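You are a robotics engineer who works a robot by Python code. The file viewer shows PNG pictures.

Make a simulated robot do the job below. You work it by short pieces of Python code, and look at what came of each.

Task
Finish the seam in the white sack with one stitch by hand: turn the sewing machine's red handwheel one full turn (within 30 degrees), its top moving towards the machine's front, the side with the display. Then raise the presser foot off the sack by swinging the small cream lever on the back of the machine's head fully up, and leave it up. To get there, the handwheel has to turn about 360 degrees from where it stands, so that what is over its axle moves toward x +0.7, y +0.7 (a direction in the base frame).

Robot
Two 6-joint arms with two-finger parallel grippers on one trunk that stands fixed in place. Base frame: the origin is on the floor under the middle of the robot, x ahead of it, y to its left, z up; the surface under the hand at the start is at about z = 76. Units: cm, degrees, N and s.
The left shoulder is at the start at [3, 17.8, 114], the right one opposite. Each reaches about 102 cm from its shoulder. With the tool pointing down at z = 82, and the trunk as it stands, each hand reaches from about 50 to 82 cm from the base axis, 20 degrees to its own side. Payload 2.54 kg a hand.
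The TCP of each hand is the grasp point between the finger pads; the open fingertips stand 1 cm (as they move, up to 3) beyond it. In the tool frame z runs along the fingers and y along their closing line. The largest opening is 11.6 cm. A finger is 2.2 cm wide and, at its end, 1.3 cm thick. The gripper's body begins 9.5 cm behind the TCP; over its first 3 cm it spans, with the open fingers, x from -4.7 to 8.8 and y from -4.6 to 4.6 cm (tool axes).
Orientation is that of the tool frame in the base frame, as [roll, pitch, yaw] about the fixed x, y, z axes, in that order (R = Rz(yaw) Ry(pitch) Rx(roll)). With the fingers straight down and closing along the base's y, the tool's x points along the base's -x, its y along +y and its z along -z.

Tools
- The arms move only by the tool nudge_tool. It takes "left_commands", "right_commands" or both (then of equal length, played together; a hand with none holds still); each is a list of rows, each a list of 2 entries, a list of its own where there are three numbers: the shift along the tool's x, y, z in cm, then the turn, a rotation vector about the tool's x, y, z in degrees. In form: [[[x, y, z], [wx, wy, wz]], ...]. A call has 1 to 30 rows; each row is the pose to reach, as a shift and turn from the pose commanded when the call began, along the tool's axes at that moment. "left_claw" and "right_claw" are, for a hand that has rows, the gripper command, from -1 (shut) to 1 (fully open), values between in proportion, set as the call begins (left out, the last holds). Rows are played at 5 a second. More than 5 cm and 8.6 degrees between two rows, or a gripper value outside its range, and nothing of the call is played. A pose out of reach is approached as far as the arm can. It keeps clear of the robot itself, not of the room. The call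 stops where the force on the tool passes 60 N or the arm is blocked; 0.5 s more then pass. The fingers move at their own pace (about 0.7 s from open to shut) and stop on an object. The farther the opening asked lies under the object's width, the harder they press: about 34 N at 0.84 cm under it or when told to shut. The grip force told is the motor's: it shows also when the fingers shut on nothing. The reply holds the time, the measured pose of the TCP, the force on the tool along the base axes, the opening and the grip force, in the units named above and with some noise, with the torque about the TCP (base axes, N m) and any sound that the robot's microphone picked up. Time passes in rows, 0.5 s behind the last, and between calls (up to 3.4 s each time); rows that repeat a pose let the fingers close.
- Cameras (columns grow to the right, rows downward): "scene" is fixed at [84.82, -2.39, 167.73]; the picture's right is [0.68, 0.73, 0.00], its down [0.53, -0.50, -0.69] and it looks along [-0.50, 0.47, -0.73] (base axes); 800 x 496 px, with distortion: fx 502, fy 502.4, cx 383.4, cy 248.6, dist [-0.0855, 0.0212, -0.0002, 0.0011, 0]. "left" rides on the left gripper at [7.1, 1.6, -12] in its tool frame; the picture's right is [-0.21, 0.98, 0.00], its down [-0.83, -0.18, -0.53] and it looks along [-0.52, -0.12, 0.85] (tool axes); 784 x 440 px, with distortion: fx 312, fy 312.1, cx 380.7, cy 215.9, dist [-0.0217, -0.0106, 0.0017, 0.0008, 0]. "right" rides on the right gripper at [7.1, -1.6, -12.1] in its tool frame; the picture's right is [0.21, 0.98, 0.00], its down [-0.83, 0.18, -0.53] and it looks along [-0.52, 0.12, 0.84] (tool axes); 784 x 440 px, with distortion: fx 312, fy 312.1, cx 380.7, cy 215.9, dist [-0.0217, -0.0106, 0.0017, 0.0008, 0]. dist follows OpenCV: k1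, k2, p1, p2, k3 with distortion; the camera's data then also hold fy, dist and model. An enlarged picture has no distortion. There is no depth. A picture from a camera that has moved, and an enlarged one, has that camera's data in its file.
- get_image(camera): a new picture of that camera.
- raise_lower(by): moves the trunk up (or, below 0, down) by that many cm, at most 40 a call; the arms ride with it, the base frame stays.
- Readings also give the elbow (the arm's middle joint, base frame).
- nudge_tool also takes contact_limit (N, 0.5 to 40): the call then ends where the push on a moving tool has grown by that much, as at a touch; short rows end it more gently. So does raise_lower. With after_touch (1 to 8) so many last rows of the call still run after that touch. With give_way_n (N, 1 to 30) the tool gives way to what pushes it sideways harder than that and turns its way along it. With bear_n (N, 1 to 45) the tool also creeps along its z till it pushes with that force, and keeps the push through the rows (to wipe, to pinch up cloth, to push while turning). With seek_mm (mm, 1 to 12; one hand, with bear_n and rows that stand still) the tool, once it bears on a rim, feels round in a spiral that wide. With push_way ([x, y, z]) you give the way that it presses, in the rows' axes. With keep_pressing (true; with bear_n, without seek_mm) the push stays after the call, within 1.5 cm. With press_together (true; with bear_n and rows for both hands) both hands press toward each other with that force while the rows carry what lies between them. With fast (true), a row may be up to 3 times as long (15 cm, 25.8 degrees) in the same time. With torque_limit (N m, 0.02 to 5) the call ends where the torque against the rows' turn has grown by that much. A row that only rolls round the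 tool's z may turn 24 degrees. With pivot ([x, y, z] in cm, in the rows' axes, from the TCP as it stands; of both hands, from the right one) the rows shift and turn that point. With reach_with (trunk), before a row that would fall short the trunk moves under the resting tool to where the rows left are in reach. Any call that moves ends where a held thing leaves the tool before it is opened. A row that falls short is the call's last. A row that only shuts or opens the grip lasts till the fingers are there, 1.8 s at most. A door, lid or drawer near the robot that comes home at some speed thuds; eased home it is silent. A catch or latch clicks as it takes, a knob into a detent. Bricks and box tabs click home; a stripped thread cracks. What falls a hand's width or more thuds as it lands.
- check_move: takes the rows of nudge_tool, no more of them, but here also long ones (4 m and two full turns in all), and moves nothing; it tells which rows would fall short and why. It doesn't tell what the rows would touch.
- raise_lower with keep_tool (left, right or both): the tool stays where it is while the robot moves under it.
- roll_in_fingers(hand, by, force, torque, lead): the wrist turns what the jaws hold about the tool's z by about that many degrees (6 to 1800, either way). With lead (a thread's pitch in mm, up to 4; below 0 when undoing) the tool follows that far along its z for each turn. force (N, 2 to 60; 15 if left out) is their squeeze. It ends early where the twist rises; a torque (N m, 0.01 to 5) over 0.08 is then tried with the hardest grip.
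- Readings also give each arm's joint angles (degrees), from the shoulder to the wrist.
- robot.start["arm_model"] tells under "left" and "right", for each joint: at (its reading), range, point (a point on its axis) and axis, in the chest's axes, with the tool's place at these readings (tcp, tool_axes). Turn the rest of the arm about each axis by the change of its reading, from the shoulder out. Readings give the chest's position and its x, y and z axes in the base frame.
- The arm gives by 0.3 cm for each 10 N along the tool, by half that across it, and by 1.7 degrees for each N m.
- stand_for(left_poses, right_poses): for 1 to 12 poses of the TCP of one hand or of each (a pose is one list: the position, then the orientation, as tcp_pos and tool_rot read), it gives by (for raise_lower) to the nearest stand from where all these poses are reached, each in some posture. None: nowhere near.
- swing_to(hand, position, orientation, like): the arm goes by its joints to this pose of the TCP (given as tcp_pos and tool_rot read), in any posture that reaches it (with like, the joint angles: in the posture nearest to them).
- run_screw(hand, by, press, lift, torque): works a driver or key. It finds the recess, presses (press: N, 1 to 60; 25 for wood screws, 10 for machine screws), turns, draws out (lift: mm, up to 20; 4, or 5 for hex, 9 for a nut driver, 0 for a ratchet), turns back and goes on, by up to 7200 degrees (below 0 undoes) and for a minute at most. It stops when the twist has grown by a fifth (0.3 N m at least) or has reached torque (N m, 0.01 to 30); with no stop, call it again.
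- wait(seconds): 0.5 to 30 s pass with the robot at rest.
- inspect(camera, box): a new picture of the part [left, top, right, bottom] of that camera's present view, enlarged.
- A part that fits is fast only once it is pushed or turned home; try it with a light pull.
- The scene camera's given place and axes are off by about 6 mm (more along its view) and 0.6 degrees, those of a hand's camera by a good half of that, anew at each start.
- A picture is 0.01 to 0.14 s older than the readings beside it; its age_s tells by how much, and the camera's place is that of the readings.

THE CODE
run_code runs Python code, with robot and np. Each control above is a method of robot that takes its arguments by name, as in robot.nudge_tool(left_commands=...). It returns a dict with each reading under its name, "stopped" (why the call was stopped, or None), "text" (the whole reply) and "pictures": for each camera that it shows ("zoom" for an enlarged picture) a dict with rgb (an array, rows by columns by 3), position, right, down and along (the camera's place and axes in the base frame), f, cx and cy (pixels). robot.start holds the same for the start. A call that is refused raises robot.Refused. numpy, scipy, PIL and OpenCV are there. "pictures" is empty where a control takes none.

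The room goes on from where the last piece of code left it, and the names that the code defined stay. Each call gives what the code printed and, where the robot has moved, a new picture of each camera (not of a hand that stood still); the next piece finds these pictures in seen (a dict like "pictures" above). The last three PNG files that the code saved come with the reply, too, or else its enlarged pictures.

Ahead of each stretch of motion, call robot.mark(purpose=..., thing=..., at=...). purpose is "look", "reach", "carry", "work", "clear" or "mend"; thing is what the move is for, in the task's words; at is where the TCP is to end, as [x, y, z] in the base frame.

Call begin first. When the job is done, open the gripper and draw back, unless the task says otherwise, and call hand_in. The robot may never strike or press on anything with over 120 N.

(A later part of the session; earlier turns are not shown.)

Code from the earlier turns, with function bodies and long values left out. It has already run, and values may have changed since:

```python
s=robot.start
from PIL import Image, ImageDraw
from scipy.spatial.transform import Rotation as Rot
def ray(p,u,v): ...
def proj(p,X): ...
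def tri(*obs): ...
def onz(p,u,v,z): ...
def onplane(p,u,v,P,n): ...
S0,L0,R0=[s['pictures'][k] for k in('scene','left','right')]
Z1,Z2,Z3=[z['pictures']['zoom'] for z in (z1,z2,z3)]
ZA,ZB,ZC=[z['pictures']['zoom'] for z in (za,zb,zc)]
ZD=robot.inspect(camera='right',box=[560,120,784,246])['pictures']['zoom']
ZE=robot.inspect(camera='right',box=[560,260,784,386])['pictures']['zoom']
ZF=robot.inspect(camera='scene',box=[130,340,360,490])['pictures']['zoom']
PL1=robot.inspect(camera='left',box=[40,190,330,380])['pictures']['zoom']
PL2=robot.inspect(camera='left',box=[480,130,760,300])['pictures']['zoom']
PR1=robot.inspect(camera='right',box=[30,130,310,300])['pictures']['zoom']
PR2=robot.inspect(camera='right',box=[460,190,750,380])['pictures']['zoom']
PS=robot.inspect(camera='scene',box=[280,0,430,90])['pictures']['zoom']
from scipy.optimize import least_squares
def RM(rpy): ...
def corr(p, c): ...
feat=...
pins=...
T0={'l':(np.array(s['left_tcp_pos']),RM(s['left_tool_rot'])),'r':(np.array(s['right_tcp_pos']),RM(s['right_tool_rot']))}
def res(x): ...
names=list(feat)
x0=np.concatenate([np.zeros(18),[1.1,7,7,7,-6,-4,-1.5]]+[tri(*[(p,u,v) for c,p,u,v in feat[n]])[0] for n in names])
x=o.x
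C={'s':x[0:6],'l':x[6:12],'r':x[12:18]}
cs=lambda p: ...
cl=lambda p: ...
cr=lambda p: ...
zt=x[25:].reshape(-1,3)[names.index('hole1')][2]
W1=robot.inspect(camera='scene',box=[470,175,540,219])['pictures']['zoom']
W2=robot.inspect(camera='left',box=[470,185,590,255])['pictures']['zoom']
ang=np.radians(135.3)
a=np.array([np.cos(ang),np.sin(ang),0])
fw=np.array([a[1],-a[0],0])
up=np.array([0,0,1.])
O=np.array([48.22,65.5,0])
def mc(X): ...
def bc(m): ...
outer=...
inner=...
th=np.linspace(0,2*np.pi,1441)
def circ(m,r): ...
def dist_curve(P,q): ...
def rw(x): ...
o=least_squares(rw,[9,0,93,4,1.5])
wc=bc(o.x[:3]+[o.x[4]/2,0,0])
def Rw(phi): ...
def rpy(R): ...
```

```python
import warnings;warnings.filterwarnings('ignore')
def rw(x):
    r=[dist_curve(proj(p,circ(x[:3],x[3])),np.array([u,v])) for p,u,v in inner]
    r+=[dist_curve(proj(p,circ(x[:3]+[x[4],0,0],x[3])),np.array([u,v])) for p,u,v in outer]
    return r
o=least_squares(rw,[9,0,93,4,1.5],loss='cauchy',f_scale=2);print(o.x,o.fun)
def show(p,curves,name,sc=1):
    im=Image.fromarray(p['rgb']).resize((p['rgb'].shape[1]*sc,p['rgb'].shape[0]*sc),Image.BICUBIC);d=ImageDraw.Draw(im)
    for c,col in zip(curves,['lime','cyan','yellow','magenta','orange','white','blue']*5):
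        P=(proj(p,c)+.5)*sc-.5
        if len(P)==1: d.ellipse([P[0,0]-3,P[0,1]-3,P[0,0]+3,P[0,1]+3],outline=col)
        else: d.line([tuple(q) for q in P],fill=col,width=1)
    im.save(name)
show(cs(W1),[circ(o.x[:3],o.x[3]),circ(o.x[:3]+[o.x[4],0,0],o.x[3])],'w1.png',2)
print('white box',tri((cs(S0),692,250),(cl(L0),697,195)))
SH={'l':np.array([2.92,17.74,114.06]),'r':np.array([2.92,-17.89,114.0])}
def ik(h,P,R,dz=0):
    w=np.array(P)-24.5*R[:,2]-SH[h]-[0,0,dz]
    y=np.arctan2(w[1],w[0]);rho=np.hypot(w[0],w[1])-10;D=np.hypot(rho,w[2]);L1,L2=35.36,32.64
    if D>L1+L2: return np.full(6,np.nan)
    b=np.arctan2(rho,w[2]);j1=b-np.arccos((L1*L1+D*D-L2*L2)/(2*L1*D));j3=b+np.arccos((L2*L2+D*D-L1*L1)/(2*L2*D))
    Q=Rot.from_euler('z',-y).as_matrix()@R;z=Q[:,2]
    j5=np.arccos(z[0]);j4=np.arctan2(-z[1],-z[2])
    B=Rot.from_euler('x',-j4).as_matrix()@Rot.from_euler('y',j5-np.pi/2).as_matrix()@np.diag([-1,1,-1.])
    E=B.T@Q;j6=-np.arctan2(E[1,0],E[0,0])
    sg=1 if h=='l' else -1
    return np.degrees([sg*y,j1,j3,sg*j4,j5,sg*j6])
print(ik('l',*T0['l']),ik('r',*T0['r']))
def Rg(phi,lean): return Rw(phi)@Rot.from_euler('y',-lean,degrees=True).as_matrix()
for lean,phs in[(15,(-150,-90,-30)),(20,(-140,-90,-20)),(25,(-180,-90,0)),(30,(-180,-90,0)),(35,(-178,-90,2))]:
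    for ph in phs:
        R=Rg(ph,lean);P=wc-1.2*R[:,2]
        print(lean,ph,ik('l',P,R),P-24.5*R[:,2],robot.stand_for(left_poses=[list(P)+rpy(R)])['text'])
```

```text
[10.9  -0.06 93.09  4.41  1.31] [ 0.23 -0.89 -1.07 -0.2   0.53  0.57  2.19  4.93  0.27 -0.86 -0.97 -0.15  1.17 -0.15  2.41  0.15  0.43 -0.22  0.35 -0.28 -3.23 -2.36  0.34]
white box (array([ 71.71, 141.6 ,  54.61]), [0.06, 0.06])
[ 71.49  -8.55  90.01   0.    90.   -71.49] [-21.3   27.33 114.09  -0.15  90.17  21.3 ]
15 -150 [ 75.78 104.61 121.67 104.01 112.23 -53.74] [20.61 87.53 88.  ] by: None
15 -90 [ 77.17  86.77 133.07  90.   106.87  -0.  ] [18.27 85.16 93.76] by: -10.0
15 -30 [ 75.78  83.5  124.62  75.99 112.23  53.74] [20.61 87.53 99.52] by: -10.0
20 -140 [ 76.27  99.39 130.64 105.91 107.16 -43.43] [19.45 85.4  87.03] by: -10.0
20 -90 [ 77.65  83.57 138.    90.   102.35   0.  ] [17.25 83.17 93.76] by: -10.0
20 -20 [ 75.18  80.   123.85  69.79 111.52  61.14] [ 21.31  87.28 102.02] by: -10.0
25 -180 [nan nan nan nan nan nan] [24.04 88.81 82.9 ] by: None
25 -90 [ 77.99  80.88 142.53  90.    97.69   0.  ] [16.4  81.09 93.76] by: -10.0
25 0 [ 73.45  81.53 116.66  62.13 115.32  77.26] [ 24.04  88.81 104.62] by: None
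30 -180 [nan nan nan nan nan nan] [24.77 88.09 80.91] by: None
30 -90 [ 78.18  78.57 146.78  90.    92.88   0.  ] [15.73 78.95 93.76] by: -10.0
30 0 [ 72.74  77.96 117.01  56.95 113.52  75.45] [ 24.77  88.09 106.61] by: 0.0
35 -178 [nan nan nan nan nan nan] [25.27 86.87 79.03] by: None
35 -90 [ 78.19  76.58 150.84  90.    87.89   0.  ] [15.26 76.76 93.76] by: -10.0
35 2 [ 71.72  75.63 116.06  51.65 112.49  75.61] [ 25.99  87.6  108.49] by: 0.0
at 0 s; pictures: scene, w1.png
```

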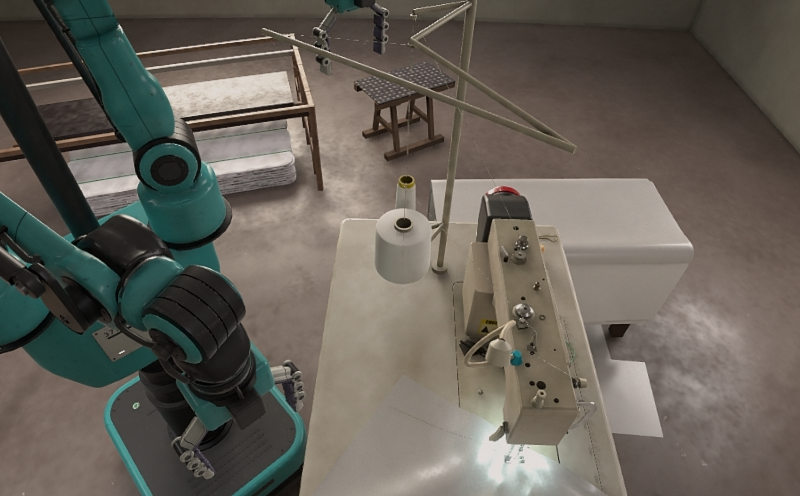

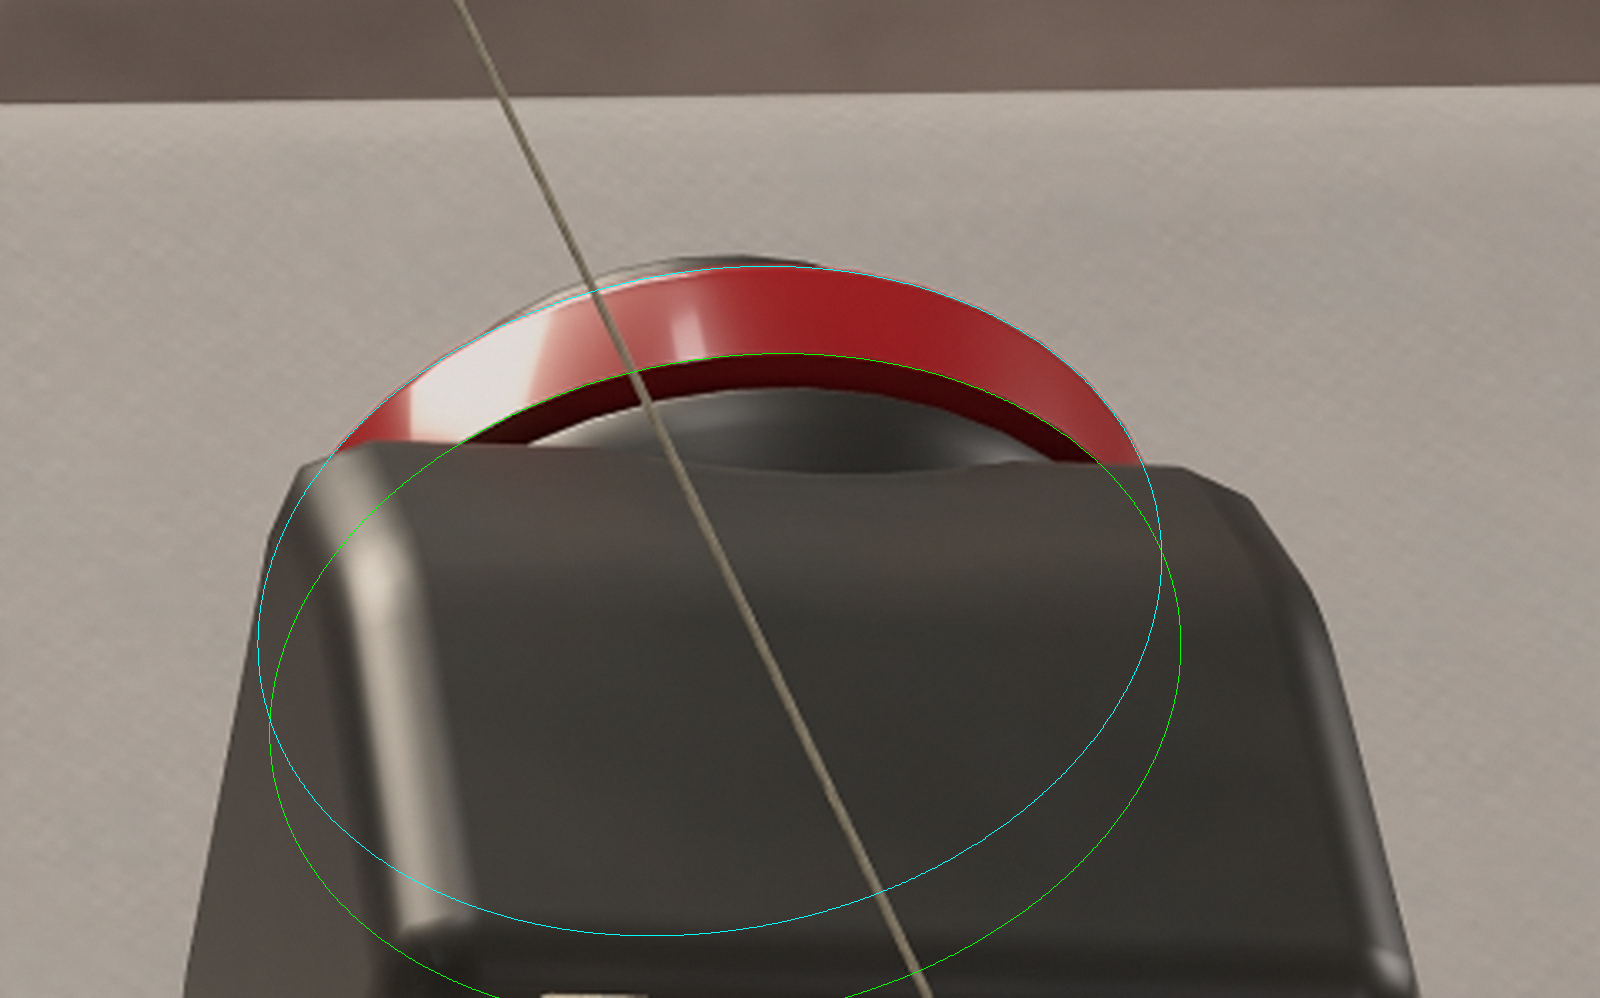

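```python
wm=o.x.copy();wc=bc(wm[:3]+[wm[4]/2,0,0]);print(wc)
for dz in(-12,-15,-18):
  for lean in(10,15,20,25,30,35,40,45,50):
    ok=[]
    for ph in range(-200,30):
        R=Rg(ph,lean);j=ik('l',wc-1.0*R[:,2],R,dz)
        if j[1]<82.5 and j[4]<113.5 and j[2]<165: ok.append(ph)
    if ok:
        R=Rg(ok[0],lean);R2=Rg(ok[-1],lean)
        print(dz,lean,ok[0],ok[-1],ok[-1]-ok[0],ik('l',wc-R[:,2],R,dz),ik('l',wc-R2[:,2],R2,dz))
ZG=robot.inspect(camera='left',box=[340,0,784,250])['pictures']['zoom']
ZH=robot.inspect(camera='scene',box=[480,410,540,448])['pictures']['zoom']
```

```text
[39.97 73.58 93.09]
-12 10 -129 -51 78 [ 76.72  81.88 120.89  96.84 113.46 -35.84] [ 76.72  75.11 117.91  83.16 113.46  35.84]
-12 15 -138 -26 112 [ 76.79  82.46 124.56 101.88 110.91 -42.72] [ 76.17  72.23 115.08  75.31 113.47  57.25]
-12 20 -140 -15 125 [ 76.84  82.38 128.56 105.96 107.7  -43.26] [ 75.47  70.28 112.49  68.92 113.31  65.41]
-12 25 -141 -7 134 [ 76.74  82.38 132.48 109.81 104.23 -43.16] [ 74.53  69.19 109.39  62.8  113.43  70.73]
-12 30 -141 -2 139 [ 76.55  82.24 136.45 113.27 100.39 -42.49] [ 73.51  68.23 106.64  57.07 113.2   73.37]
-12 35 -141 3 144 [ 76.19  82.26 140.27 116.65  96.36 -42.15] [ 72.26  68.29 103.19  51.36 113.46  76.01]
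-12 40 -141 6 147 [ 75.67  82.39 143.96 119.99  92.19 -42.15] [ 71.01  67.98 100.47  45.96 113.13  77.01]
-12 45 -140 9 149 [ 75.07  82.12 147.85 122.83  87.51 -41.73] [ 69.61  68.4   97.37  40.61 113.07  78.06]
-12 50 -140 12 152 [ 74.18  82.4  151.25 126.24  83.06 -42.51] [ 68.09  69.68  93.77  35.32 113.32  79.1 ]
-15 10 -129 -51 78 [ 76.72  78.09 119.47  96.84 113.46 -35.84] [ 76.72  71.91 115.73  83.16 113.46  35.84]
-15 15 -153 -26 127 [ 76.21  82.3  120.56 104.54 113.29 -56.33] [ 76.17  69.35 112.54  75.31 113.47  57.25]
-15 20 -153 -15 138 [ 76.15  82.37 124.4  108.97 110.4  -54.7 ] [ 75.47  67.67 109.67  68.92 113.31  65.41]
-15 25 -152 -7 145 [ 76.01  82.19 128.44 112.97 107.   -52.54] [ 74.53  66.87 106.32  62.8  113.43  70.73]
-15 30 -152 -2 150 [ 75.68  82.45 132.09 117.02 103.62 -51.61] [ 73.51  66.18 103.31  57.07 113.2   73.37]
-15 35 -151 3 154 [ 75.28  82.35 135.99 120.59  99.69 -50.23] [ 72.26  66.57  99.58  51.36 113.46  76.01]
-15 40 -150 6 156 [ 74.74  82.24 139.83 124.01  95.54 -49.27] [ 71.01  66.6   96.54  45.96 113.13  77.01]
-15 45 -149 9 158 [ 74.05  82.14 143.58 127.32  91.19 -48.73] [ 69.61  67.43  93.05  40.61 113.07  78.06]
-15 50 -148 12 160 [ 73.2   82.03 147.22 130.6   86.68 -48.65] [ 68.09  69.38  88.8   35.32 113.32  79.1 ]
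-18 10 -129 -51 78 [ 76.72  74.63 117.62  96.84 113.46 -35.84] [ 76.72  69.01 113.19  83.16 113.46  35.84]
-18 15 -154 -26 128 [ 76.17  78.74 118.97 104.69 113.47 -57.25] [ 76.17  66.79 109.66  75.31 113.47  57.25]
-18 20 -165 -15 150 [ 75.47  82.37 119.54 111.08 113.31 -65.41] [ 75.47  65.39 106.51  68.92 113.31  65.41]
-18 25 -163 -7 156 [ 75.24  82.27 123.54 115.51 110.2  -62.  ] [ 74.53  64.91 102.88  62.8  113.43  70.73]
-18 30 -162 -2 160 [ 74.84  82.46 127.21 119.82 107.01 -59.91] [ 73.51  64.54  99.58  57.07 113.2   73.37]
-18 35 -160 3 163 [ 74.42  82.14 131.33 123.6  103.13 -57.46] [ 72.26  65.35  95.48  51.36 113.46  76.01]
-18 40 -159 6 165 [ 73.78  82.21 134.98 127.46  99.37 -56.27] [ 71.01  65.82  92.03  45.96 113.13  77.01]
-18 45 -158 9 167 [ 73.    82.24 138.56 131.19  95.41 -55.54] [ 69.61  67.33  87.88  40.61 113.07  78.06]
-18 50 -157 12 169 [ 72.08  82.22 142.05 134.86  91.29 -55.28] [ 68.09  70.86  82.01  35.32 113.32  79.1 ]
at 0 s; pictures: 043_zoom.png, 044_zoom.png
```

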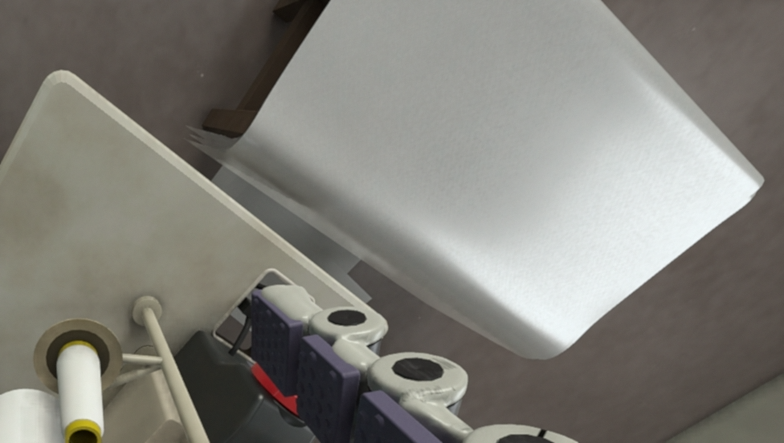

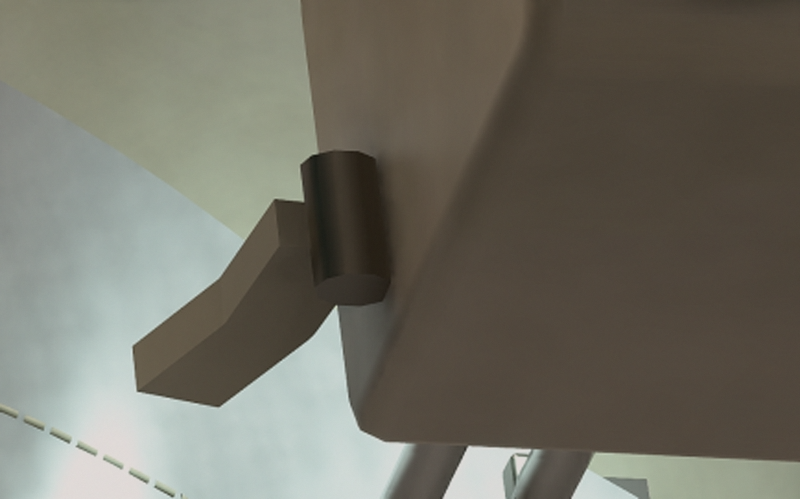

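```python
from scipy.spatial.transform import Slerp
def ease(n):
    t=np.linspace(0,1,n+1);v=np.minimum(1,np.minimum((t[1:]+t[:-1])/2,1-(t[1:]+t[:-1])/2)/0.18);c=np.cumsum(v);return c/c[-1]
def bez(Ps,t):
    Ps=[np.array(p,float) for p in Ps]
    while len(Ps)>1: Ps=[(1-t)*p+t*q for p,q in zip(Ps,Ps[1:])]
    return Ps[0]
def sl(R0_,R1_,t): return Slerp([0,1],Rot.from_matrix([R0_,R1_]))(min(1,max(0,t))).as_matrix()
def rows(base,poses):
    P0,Rb=base
    return [[[round(float(v),3) for v in Rb.T@(P-P0)],[round(float(v),3) for v in np.degrees(Rot.from_matrix(Rb.T@R).as_rotvec())]] for P,R in poses]
def steps(base,poses):
    q=[base]+list(poses)
    return max(np.linalg.norm(b[0]-a_[0]) for a_,b in zip(q,q[1:])),max(np.degrees(Rot.from_matrix(a_[1].T@b[1]).magnitude()) for a_,b in zip(q,q[1:]))
def hull(w=11.6):
    h=w/2
    pts=[[x_,sy*y_,z_] for x_ in(-1.2,1.2) for sy in(-1,1) for y_,z_ in((h,2),(h+1.3,2),(h+2.2,-2),(h+2.4,-7))]
    pts+=[[x_,y_,z_] for x_ in(-4.7,2,8.8) for y_ in(-4.6,0,4.6) for z_ in(-9.5,-12.5,-16)]
    pts+=[[6*np.cos(t),6*np.sin(t),z_] for t in np.arange(8)*np.pi/4 for z_ in(-20,-24.5,-29)]
    return np.array(pts)
def clr(P,R):
    H=P+hull()@R.T
    d=lambda c,r:np.min(np.hypot(H[:,0]-c[0],H[:,1]-c[1]))-r
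    return np.array([d((34.5,61.3),1),d((31.4,51.6),2.5),H[:,2].min()-76])
Pst=T0['l'][0]+[0,0,-17];Rst=T0['l'][1]
Rl=Rg(-122,29);Pl=wc-8*Rl[:,2];print(Pl)
path=[(bez([Pst,[17,74,101],Pl],t),sl(Rst,Rl,t)) for t in ease(22)]
print(steps((Pst,Rst),path))
for P,R in path: print(P,ik('l',P,R,-17),clr(P,R))
for ph in(-143,-23):
    R=Rg(ph,20);print(ik('l',wc-R[:,2],R,-17),clr(wc-R[:,2],R))
```

```text
[32.68 76.17 91.03]
(np.float64(2.209526474822333), np.float64(6.129735040517411))
[ 14.82  53.48 107.43] [ 72.03  -7.88  90.28   0.69  90.28 -71.82] [14.41  8.47 29.36]
[ 14.92  54.34 107.15] [ 73.58  -5.88  91.08   2.74  91.19 -72.73] [14.45  9.31 28.87]
[ 15.12  55.74 106.68] [ 75.92  -2.52  92.4    6.07  92.88 -73.92] [14.69  9.83 28.04]
[ 15.45  57.62 106.02] [ 78.73   2.19  94.23  10.62  95.48 -74.93] [15.09 10.49 26.89]
[ 15.91  59.64 105.24] [ 81.36   7.48  96.26  15.68  98.63 -75.23] [15.35 10.95 25.59]
[ 16.44  61.54 104.44] [ 83.51  12.7   98.26  20.74 101.84 -74.72] [15.39 10.51 24.29]
[ 17.06  63.33 103.62] [ 85.26  17.82 100.25  25.88 104.99 -73.47] [14.59 10.35 23.  ]
[ 17.77  65.   102.78] [ 86.67  22.81 102.27  31.19 107.97 -71.52] [13.48 10.46 21.73]
[ 18.55  66.56 101.92] [ 87.76  27.67 104.34  36.74 110.67 -68.92] [12.52 10.8  20.47]
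[ 19.42  68.01 101.04] [ 88.58  32.38 106.49  42.55 113.   -65.72] [11.62 11.35 19.25]
[ 20.37  69.34 100.14] [ 89.15  36.93 108.76  48.64 114.87 -61.99] [10.92 12.04 18.06]
[21.4  70.56 99.21] [ 89.49  41.33 111.16  54.98 116.19 -57.82] [10.43 12.83 16.89]
[22.52 71.66 98.27] [ 89.59  45.58 113.71  61.53 116.89 -53.31] [10.14 13.32 15.77]
[23.72 72.65 97.3 ] [ 89.46  49.68 116.42  68.18 116.93 -48.63] [10.03 13.87 14.68]
[25.   73.52 96.31] [ 89.11  53.65 119.28  74.84 116.25 -43.92] [10.07 14.48 13.63]
[26.36 74.28 95.3 ] [ 88.53  57.5  122.27  81.39 114.86 -39.36] [ 9.8  15.11 11.8 ]
[27.81 74.92 94.27] [ 87.7   61.26 125.38  87.73 112.77 -35.1 ] [ 9.65 15.76  9.87]
[29.34 75.45 93.22] [ 86.62  64.95 128.56  93.82 110.02 -31.27] [ 9.62 16.41  7.62]
[30.76 75.82 92.27] [ 85.44  68.17 131.4   98.96 107.08 -28.32] [ 9.69 16.99  5.51]
[31.81 76.03 91.59] [ 84.46  70.46 133.42 102.5  104.71 -26.5 ] [ 9.79 17.39  3.85]
[32.46 76.14 91.17] [ 83.82  71.83 134.62 104.58 103.19 -25.53] [ 9.86 17.63  2.47]
[32.68 76.17 91.03] [ 83.6   72.28 135.01 105.27 102.67 -25.23] [ 9.89 17.71  2.02]
[ 76.68  76.66 125.82 106.72 108.28 -45.89] [ 6.28 14.96  3.07]
[ 75.93  64.22 110.31  70.25 111.33  58.25] [ 5.67 14.34 12.96]
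at 0 s; pictures: none, as the robot has not moved
```

```python
robot.mark(purpose='reach',thing='red handwheel',at=[float(v) for v in Pst])
r=robot.raise_lower(by=-17);print(r['text'])
def meas(r,h): return np.array(r[h+'_tcp_pos']),RM(r[h+'_tool_rot'])
bl=meas(r,'left')
Rl=Rg(-120,29);Pl=wc-8*Rl[:,2]
path=[(bez([bl[0],[22,73,101],Pl],t),sl(bl[1],Rl,t)) for t in ease(20)]
print(steps(bl,path))
for P,R in path[::2]: print(P,ik('l',P,R,-17),clr(P,R))
print(robot.check_move(left_commands=rows(bl,path))['text'])
```

```text
time_s: 2.8
left_tcp_pos: [14.82, 53.14, 107.55]
left_tool_rot: [-179.9, 0.0, -180.0]
left_contact_force: [-1.0, -1.2, -0.1]
left_torque: [-0.02, -0.02, 0.0]
left_width: 11.62
left_finger_force: 0.1
left_joint angles: [71.8, -8.9, 0.0, 89.6, 0.0, 90.0, -71.8]
left_elbow: [1.35, 12.35, 131.83]
right_tcp_pos: [55.13, 2.25, 90.46]
right_tool_rot: [-179.8, -0.1, -180.0]
right_contact_force: [0.5, -0.8, 0.5]
right_torque: [0.01, 0.01, -0.01]
right_width: 11.6
right_finger_force: 0.0
right_joint angles: [-21.1, 26.6, 0.0, 114.0, 0.0, 90.0, 21.1]
right_elbow: [17.71, -11.69, 128.58]
trunk travel left (down, up): [-1.8, 52.2]
chest position: [0.19, 0.16, 96.91]
chest axes: [[1.0, 0.0, -0.0019], [0.0, 1.0, -0.0013], [0.0019, 0.0013, 1.0]]
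(np.float64(2.4572143216157416), np.float64(6.712803335665549))
[ 14.94  53.47 107.44] [ 71.96  -7.72  90.29   0.86  90.44 -71.7 ] [14.31  8.41 29.34]
[ 15.93  56.06 106.54] [ 75.65  -1.18  92.85   7.3   93.56 -73.05] [14.08  9.19 27.75]
[ 17.77  60.28 104.86] [ 80.51  10.12  97.24  18.43  99.84 -72.75] [13.81  9.02 24.92]
[ 19.73  64.07 103.06] [ 83.86  21.02 101.7   29.97 106.09 -69.36] [11.68  8.24 22.09]
[ 21.79  67.36 101.16] [ 86.02  31.31 106.44  42.35 111.24 -63.25] [ 9.15  9.27 19.35]
[23.96 70.15 99.16] [ 87.19  40.95 111.68  55.79 114.42 -54.94] [ 7.83 11.06 16.76]
[26.23 72.45 97.07] [ 87.46  49.98 117.55  69.91 114.94 -45.34] [ 8.08 12.86 14.35]
[28.6  74.25 94.88] [ 86.83  58.48 124.01  83.9  112.44 -35.77] [ 8.42 14.85 11.17]
[31.03 75.55 92.62] [ 85.27  66.47 130.79  96.79 107.1  -27.66] [ 9.29 16.73  6.52]
[32.45 76.06 91.31] [ 83.94  70.85 134.66 103.55 102.98 -24.04] [ 9.88 17.7   3.13]
every row is in reach
at 3 s; pictures: scene, right, left
```

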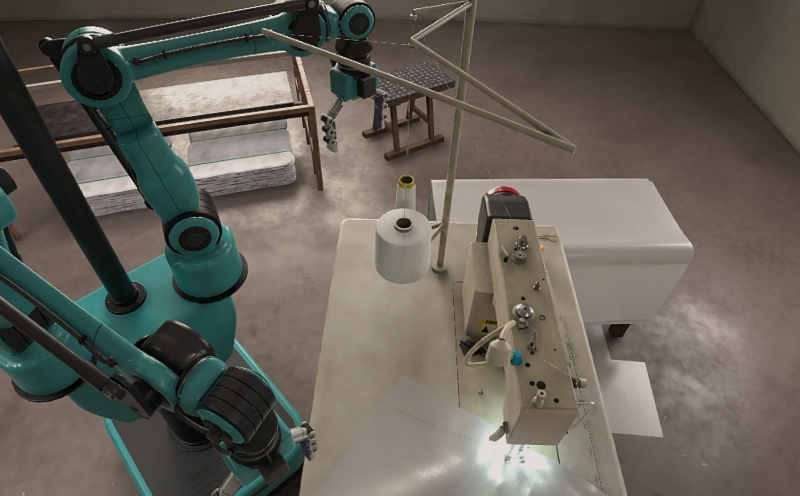

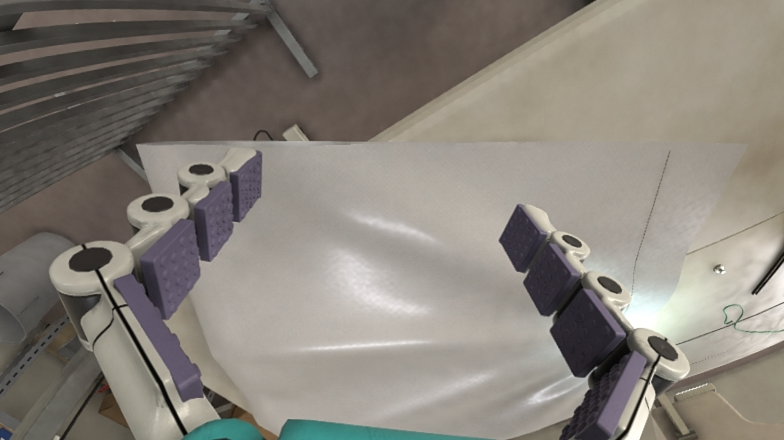

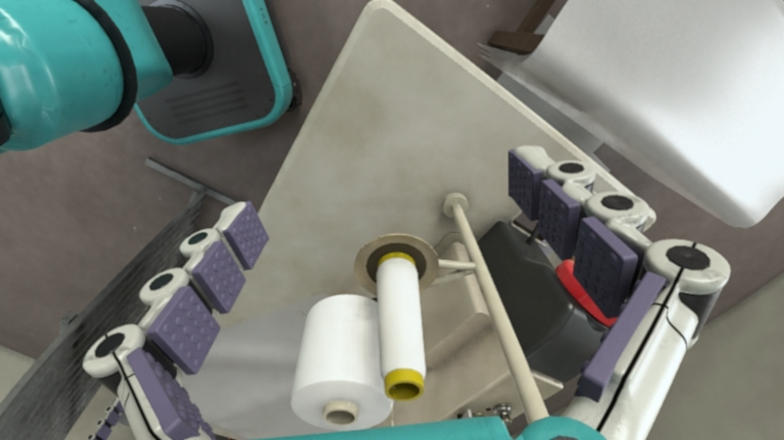

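```python
S1,L1,R1=seen['scene'],seen['left'],seen['right']
W3=robot.inspect(camera='left',box=[500,235,680,345])['pictures']['zoom']
N0=robot.inspect(camera='scene',box=[470,415,570,478])['pictures']['zoom']
def bend(R,t,amt=6):
    ax=np.cross(R[:,2],[0.05,1,0]);ax/=np.linalg.norm(ax)
    return Rot.from_rotvec(ax*np.radians(amt)*np.sin(np.pi*t)).as_matrix()@R
path=[(bez([bl[0],[21,73,101],Pl],t),bend(sl(bl[1],Rl,t),t)) for t in ease(19)]
print(steps(bl,path),np.max([ik('l',P,R,-17) for P,R in path],0),np.min([clr(P,R) for P,R in path],0))
ck=robot.check_move(left_commands=rows(bl,path))['text'];print(ck)
assert 'every row' in ck
robot.mark(purpose='reach',thing='red handwheel',at=[float(v) for v in Pl])
r=robot.nudge_tool(left_commands=rows(bl,path));print(r['text'],r['stopped'])
print(Pl,rpy(Rl))
```

```text
(np.float64(2.6078883359945277), np.float64(7.572300348398178)) [ 88.6   71.39 135.14 104.37 110.84 -23.64] [7.77 8.42 2.59]
every row is in reach
time_s: 7.7
left_tcp_pos: [32.62, 76.22, 91.27]
left_tool_rot: [-74.4, 26.2, -102.1]
left_contact_force: [0.3, -0.7, -0.4]
left_torque: [0.0, 0.02, -0.01]
left_width: 11.62
left_finger_force: 0.2
left_joint angles: [84.0, 70.3, 0.0, 135.0, 104.3, 102.7, -23.9]
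left_elbow: [6.35, 50.88, 108.97]
right_tcp_pos: [55.03, 2.29, 90.57]
right_tool_rot: [-179.8, -0.1, -180.0]
right_contact_force: [-0.2, -0.7, 0.1]
right_torque: [0.06, 0.03, -0.03]
right_width: 11.6
right_finger_force: 0.1
right_joint angles: [-21.0, 26.6, 0.0, 114.2, 0.0, 90.0, 21.0]
right_elbow: [17.8, -12.4, 128.72]
left joints allow a turn about the tool's z of: [140.0, -190.0]
trunk travel left (down, up): [-1.8, 52.2]
chest position: [0.16, 0.29, 96.92]
chest axes: [[1.0, 0.0, -0.002], [0.0, 1.0, -0.0026], [0.002, 0.0026, 1.0]] None
[32.63 76.12 91.15] [np.float64(-74.36280292409324), np.float64(25.93236477613325), np.float64(-102.07827916055587)]
at 8 s; pictures: scene, left, 048_zoom.png, 049_zoom.png
```

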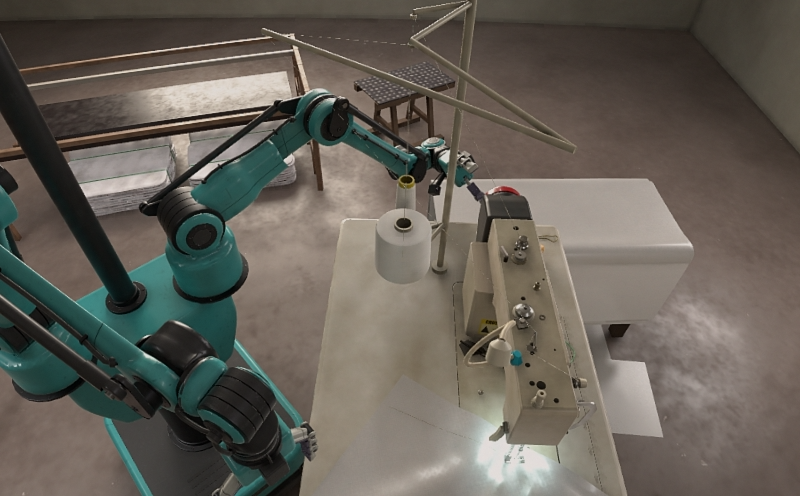

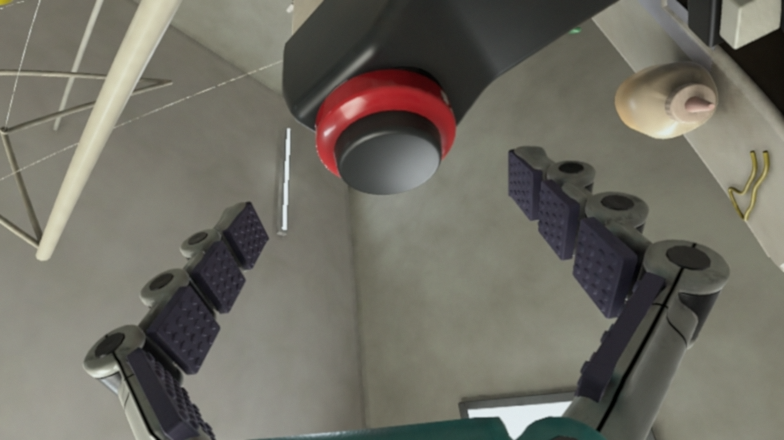

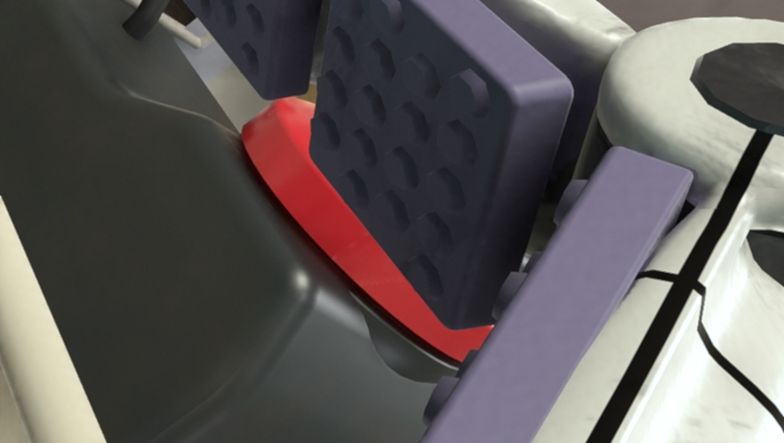

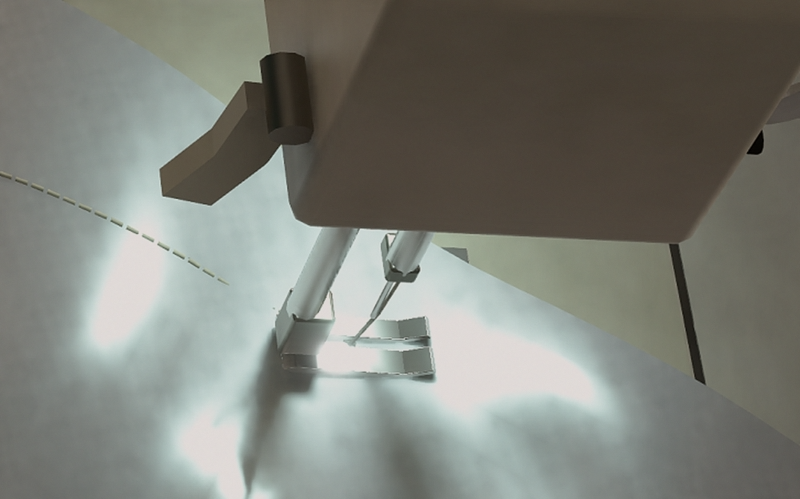

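```python
L2=seen['left'];rl=r
W4=robot.inspect(camera='left',box=[250,55,520,207])['pictures']['zoom']
Image.fromarray(W4['rgb']).resize((1568,886),Image.BICUBIC).save('w4raw.png')
show(cl(W4),[circ(wm[:3],wm[3]),circ(wm[:3]+[wm[4],0,0],wm[3])],'w4.png',2)
show(cl(W3),[circ(wm[:3],wm[3]),circ(wm[:3]+[wm[4],0,0],wm[3])],'w3.png',1)
```

```text
at 8 s; pictures: w4raw.png, w4.png, w3.png
```

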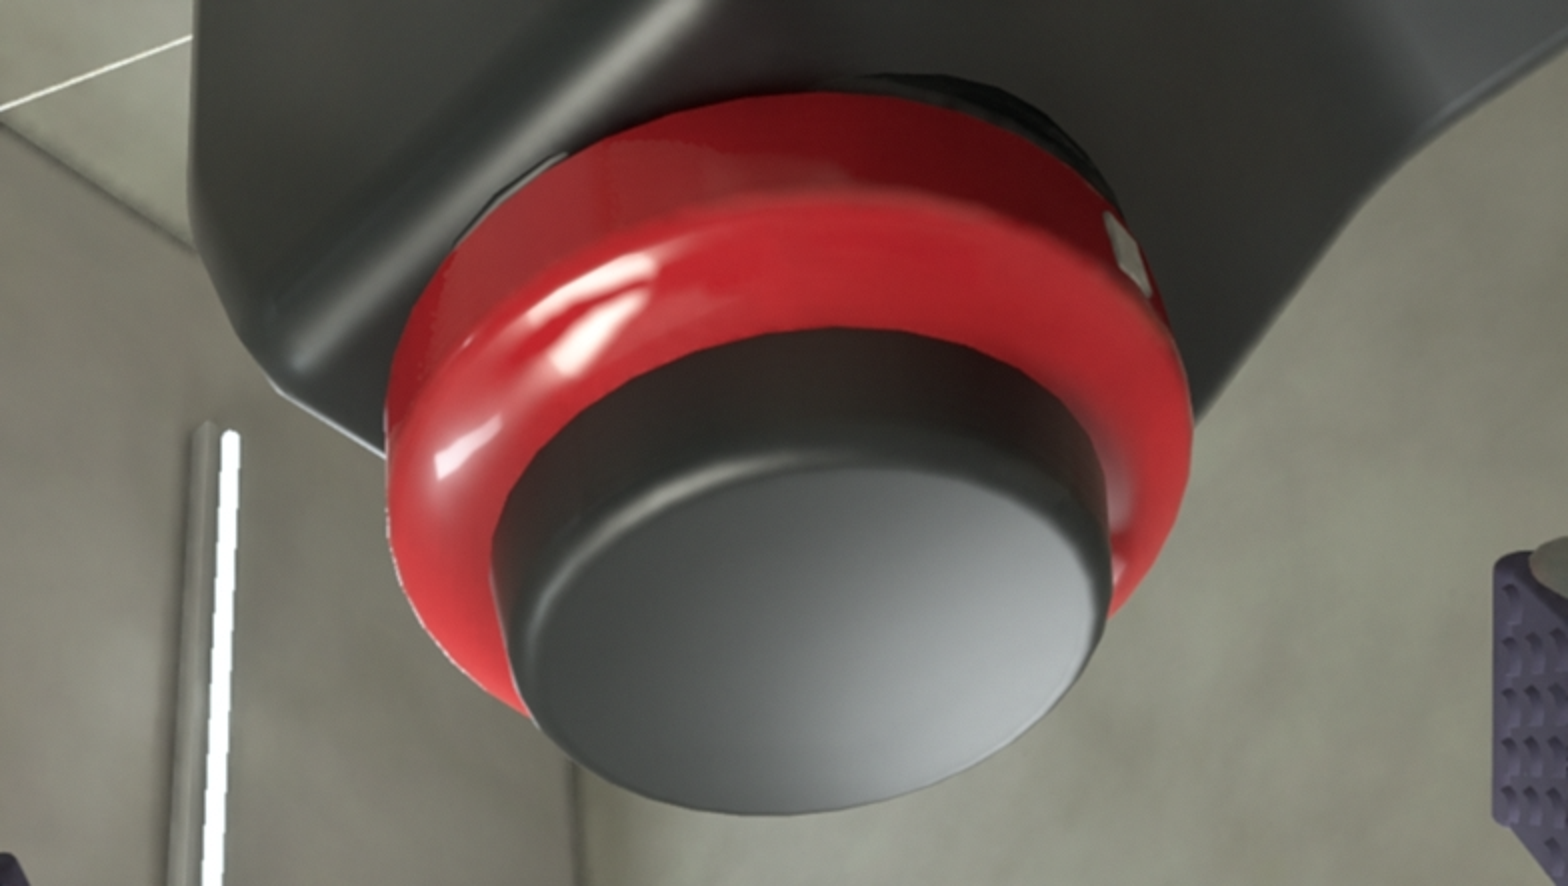

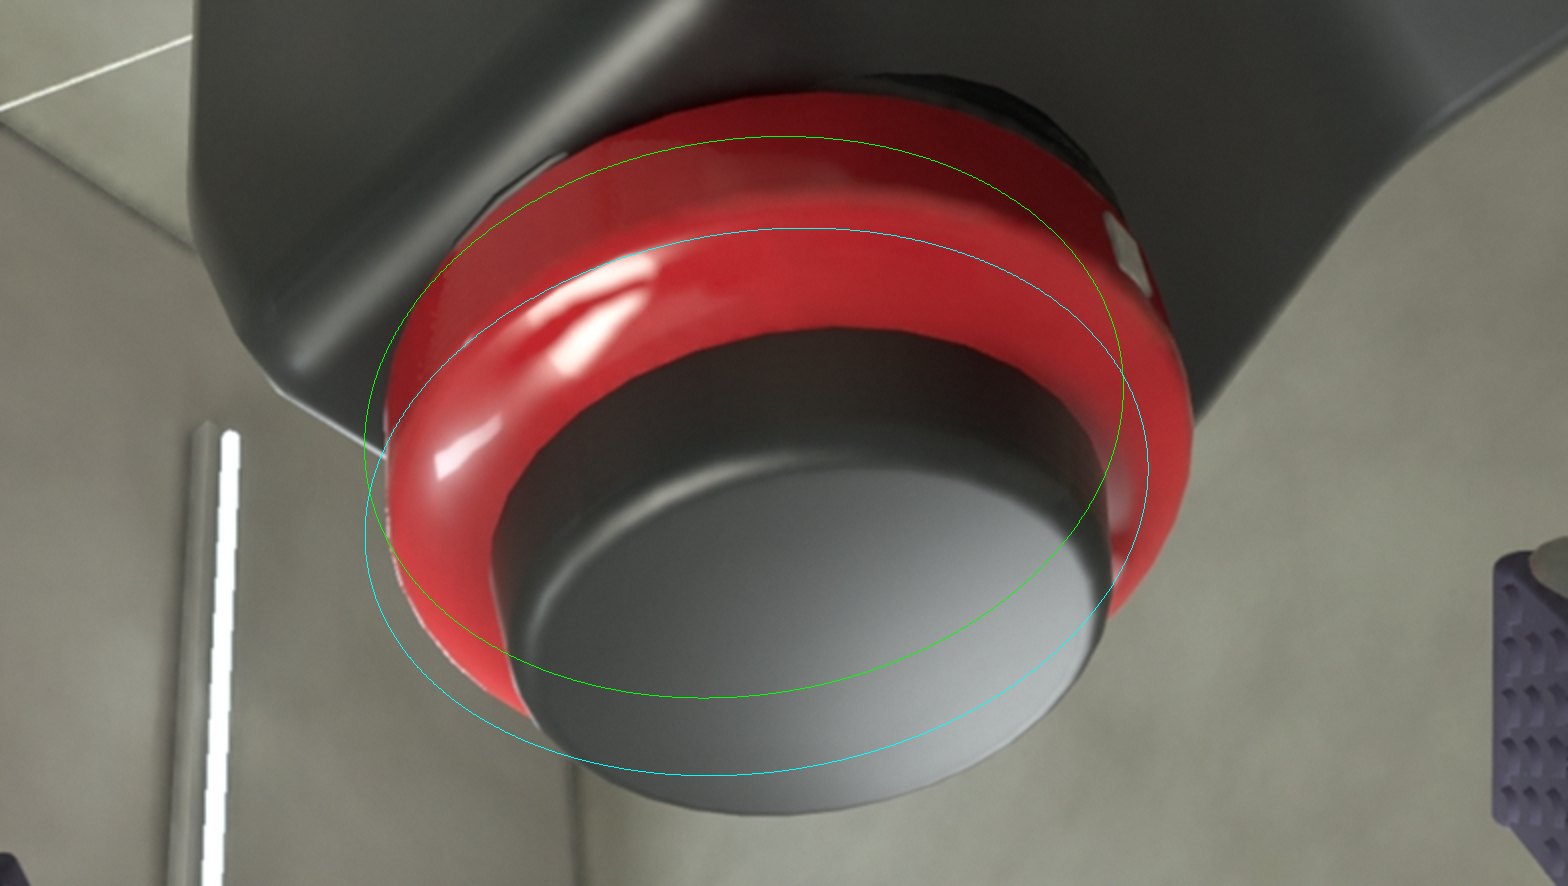

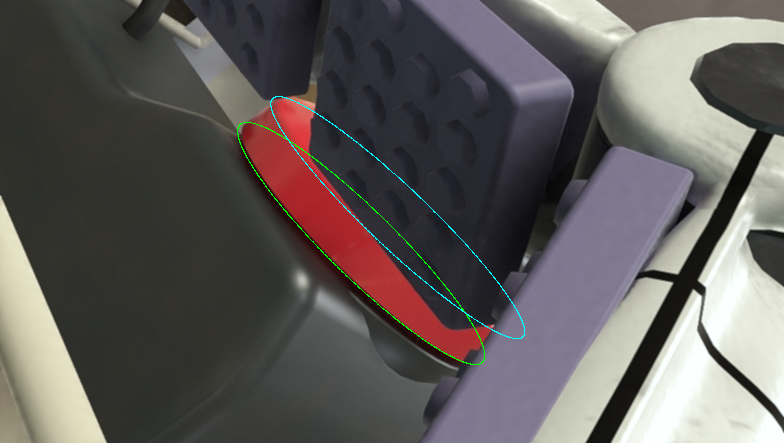

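```python
h2=lambda L:[('l',W4,(u+.5)/2-.5,(v+.5)/2-.5) for u,v in L]
E_in=[('s',W1,u,v) for u,v in[(270,202),(320,186),(380,177),(440,180),(500,198),(550,229)]]+[('l',W2,u,v) for u,v in[(251,110),(270,147),(310,192),(360,238),(410,277),(445,300)]]+[('l',W3,u,v) for u,v in[(241,135),(255,168),(290,215),(340,268),(400,322),(460,362)]]+h2([(400,342),(455,245),(530,183),(620,133),(720,102),(820,92),(920,101),(1020,136),(1090,187)])
E_out=[('s',W1,u,v) for u,v in[(167,226),(200,191),(250,163),(300,144),(350,135),(400,133),(450,141),(500,163),(540,191),(571,231)]]+h2([(386,520),(401,588),(449,662),(520,714),(1115,614),(1175,517),(1193,430)])
E_hb=h2([(492,555),(510,492),(580,412),(690,353),(835,326),(970,347),(1065,405),(1100,465)])
E_he=h2([(540,728),(620,788),(700,810),(790,815),(900,796),(1000,750),(1080,672),(1110,605)])+[('s',W1,u,v) for u,v in[(270,150),(310,136),(365,127),(410,132)]]
th=np.linspace(0,2*np.pi,181)
nb=len(x)
def circ2(w,da,r_):
    aa=np.radians(w[10]);A=np.array([np.cos(aa),np.sin(aa),0]);F=np.array([A[1],-A[0],0])
    return bc(w[:3])+da*A+r_*(np.outer(np.cos(th),up)+np.outer(np.sin(th),F))
def rw2(w,Cc):
    r_=[]
    for E,c in((E_in,circ2(w,0,w[3])),(E_out,circ2(w,w[4],w[5])),(E_hb,circ2(w,w[6],w[7])),(E_he,circ2(w,w[8],w[9]))):
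        cache={}
        for k,p,u,v in E:
            if id(p) not in cache: cache[id(p)]=proj(corr(p,Cc[k]),c)
            r_.append(dist_curve(cache[id(p)],np.array([u,v]))/(1 if p is W4 else 2))
    r_+=[(w[3]-w[5])/.05,(w[10]-135.3)/.5]
    return np.array(r_)
w0=[10.9,-.3,92.8,4.45,1.3,4.45,2,3.3,3.5,3.1,135.3]
o=least_squares(rw2,w0,args=(C,),loss='soft_l1');print(o.x,o.cost,np.abs(o.fun).max())
o2=least_squares(lambda y:np.concatenate([res(y[:nb]),rw2(y[nb:],{'s':y[:6],'l':y[6:12]})]),np.concatenate([x,o.x]),loss='soft_l1',max_nfev=40)
print(o2.x[nb:],o2.x[:18],o2.cost,o2.fun[-70:])
```

```text
[ 10.86   0.04  92.73   4.71   1.44   4.53   1.68   3.46   2.93   3.27 133.83] 92.31509446573936 7.084659461930391
[ 10.8   -0.13  92.55   4.37   1.34   4.36   1.86   3.31   2.98   3.11 135.02] [-0.19  0.45  0.74  0.02 -0.59 -0.58  0.1  -0.02  0.64 -0.01  0.3  -0.1  -0.34 -0.15  0.55  0.17 -0.15 -0.3 ] 25.305045490414475 [ 0.29  0.31  0.42 -0.69 -0.32 -0.47 -0.05  0.33  0.41  1.28  1.53 -0.53 -0.95 -0.87 -0.32  0.44  0.78  0.4   0.32  0.54  0.29 -0.26  0.61 -0.99
  0.69  0.2  -0.24 -0.22 -0.58 -0.27  0.84  0.51  1.44  0.08  0.09 -0.29 -0.02 -0.29 -1.68 -1.09  0.52 -0.46  0.14 -0.43 -0.37 -0.34  1.4   0.3
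  0.61 -0.13  0.07  0.17 -0.13  0.12 -0.46 -0.17  0.48  0.27  0.35 -0.29 -0.64 -0.1   1.3  -0.68  0.17 -0.34  0.48  0.47  0.22 -0.55]
at 8 s; pictures: none, as the robot has not moved
```

```python
C1=dict(C);C={'s':o2.x[:6],'l':o2.x[6:12],'r':o2.x[12:18]};w=o2.x[nb:].copy();print('pins',o2.x[18:25])
P0,R0_=T0['l']
for CC in (C1,C):
  for p,u,v,sy in[(PL1,557,30,-1),(PL1,603,110,-1),(PL1,508,96,-1),(PL2,88,66,1),(PL2,88,182,1)]:
    X=onplane(corr(p,CC['l']),u,v,P0+R0_@[0,sy*5.83,0],R0_[:,1]);print(R0_.T@(X-P0),end=' ')
  print()
for u,v in[(303,72),(236,202)]:
    X=onplane(cs(PS),u,v,P0+R0_@[-1.1,0,0],R0_[:,0]);print('link',R0_.T@(X-P0))
X,e=tri((cs(W1),165,235),(cl(W4),143,190));print('cover corner',mc(X),e)
def markang(p,u,v):
    o_,d=ray(p,u,v);m=mc(o_)-w[:3];dm=np.array([d@a,d@fw,d[2]])
    A=dm[1:]@dm[1:];B=m[1:]@dm[1:];D=B*B-A*(m[1:]@m[1:]-(w[3]+.02)**2);t=(-B-np.sqrt(max(D,0)))/A;q=m+t*dm
    return np.degrees(np.arctan2(q[1],q[2])),q[0],D>0
print('mark',markang(cl(W4),563.5,127))
for u,v in [(240,135),(150,105),(440,380)]: print(mc(onplane(cl(W3),u,v,bc([0,-4.9,0]),fw)))
print([mc(onz(cs(W1),u,v,z_)) for u,v in[(200,221),(580,233)] for z_ in(97.5,98.5)])
print([mc(onz(cl(W4),u/2,v/2,z_)) for u,v in[(280,392),(385,458)] for z_ in(97.5,98.5)])
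```

```text
pins [ 1.08  7.19  7.14  7.09 -6.35 -3.93 -1.51]
[ 1.16 -5.83  0.36] [-1.1  -5.83  0.57] [ 1.19 -5.83 -2.06] [1.13 5.83 0.45] [-1.18  5.83  0.41] 
[ 1.08 -5.83  0.94] [-1.18 -5.83  1.14] [ 1.11 -5.83 -1.48] [1.03 5.83 1.07] [-1.29  5.83  1.04] 
link [-1.1  -4.11 -9.57]
link [-1.1  -7.12 -6.34]
cover corner [10.48 -4.48 95.67] [0.09, 0.09]
mark (np.float64(-179.76594584112797), np.float64(0.7452013068032173), np.True_)
[11.18 -4.9  91.18]
[ 9.32 -4.9  87.96]
[ 11.71  -4.9  100.29]
[array([ 8.63, -4.27, 97.5 ]), array([ 7.44, -4.54, 98.5 ]), array([ 8.59,  2.84, 97.5 ]), array([ 7.41,  2.47, 98.5 ])]
[array([ 8.51, -3.31, 97.5 ]), array([ 7.23, -2.61, 98.5 ]), array([ 8.52, -1.7 , 97.5 ]), array([ 7.24, -0.88, 98.5 ])]
at 8 s; pictures: none, as the robot has not moved
```

```python
wc=bc(w[:3]+[0.67,0,0])
ang=np.radians(135.1);a=np.array([np.cos(ang),np.sin(ang),0]);fw=np.array([a[1],-a[0],0]);w[:3]=mc(wc)-[0.67,0,0]
def G(ph,lean=20,back=1.55):
    R=Rg(ph,lean);return wc-back*R[:,2],R
bl=(Pl,Rl);Pg,Rgr=G(-140)
path=[((1-t)*Pl+t*Pg,sl(Rl,Rgr,t)) for t in ease(8)]
print(wc,steps(bl,path),np.max([ik('l',P,R,-17) for P,R in path],0),np.min([clr(P,R) for P,R in path],0))
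ck=robot.check_move(left_commands=rows(bl,path+[G(-140+120*t) for t in ease(19)]))['text'];print(ck)
assert 'every row' in ck
robot.mark(purpose='reach',thing='red handwheel',at=[float(v) for v in Pg])
r=robot.nudge_tool(left_commands=rows(bl,path),left_claw=0.8,contact_limit=10)
def rep(r,h,goal=None):
    print(r['time_s'],r['stopped'],*[(k,r[h+'_'+k]) for k in('tcp_pos','contact_force','torque','width','finger_force','joint angles')],r['chest position'])
    for ln in r['text'].split('\n'):
        if not ln.startswith(('left_','right_','time','chest','trunk')): print('  ',ln)
    if goal is not None:
        P,R=meas(r,h);print(' err',goal[1].T@(P-goal[0]),np.degrees(Rot.from_matrix(goal[1].T@R).as_rotvec()),'F tool',R.T@np.array(r[h+'_contact_force']))
rep(r,'left',(Pg,Rgr));bl=(Pg,Rgr)
th=np.linspace(0,2*np.pi,181)
W5=robot.inspect(camera='left',box=[190,70,600,300])['pictures']['zoom']
show(cl(W5),[circ2(w,0,w[3]),circ2(w,w[4],w[5]),circ2(w,w[6],w[7]),circ2(w,w[8],w[9])],'w5.png',2)
```

```text
[39.98 73.47 92.55] (np.float64(0.960389896252719), np.float64(3.2828657284230047)) [ 83.4   76.88 134.79 106.05 108.24 -24.62] [ 6.5  15.18  2.31]
every row is in reach
10.8 None ('tcp_pos', [38.45, 74.3, 92.1]) ('contact_force', [-1.0, 0.7, -0.2]) ('torque', [0.0, -0.01, 0.01]) ('width', 10.37) ('finger_force', 0.0) ('joint angles', [77.6, 75.8, 0.0, 127.0, 106.2, 108.7, -43.0]) [0.19, 0.31, 96.92]
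   left joints allow a turn about the tool's z of: [130.0, -210.0]
 err [ 0.05 -0.09 -0.24] [ 0.11  0.02 -0.16] F tool [-0.14 -0.04 -1.23]
at 11 s; pictures: scene, left, w5.png
```

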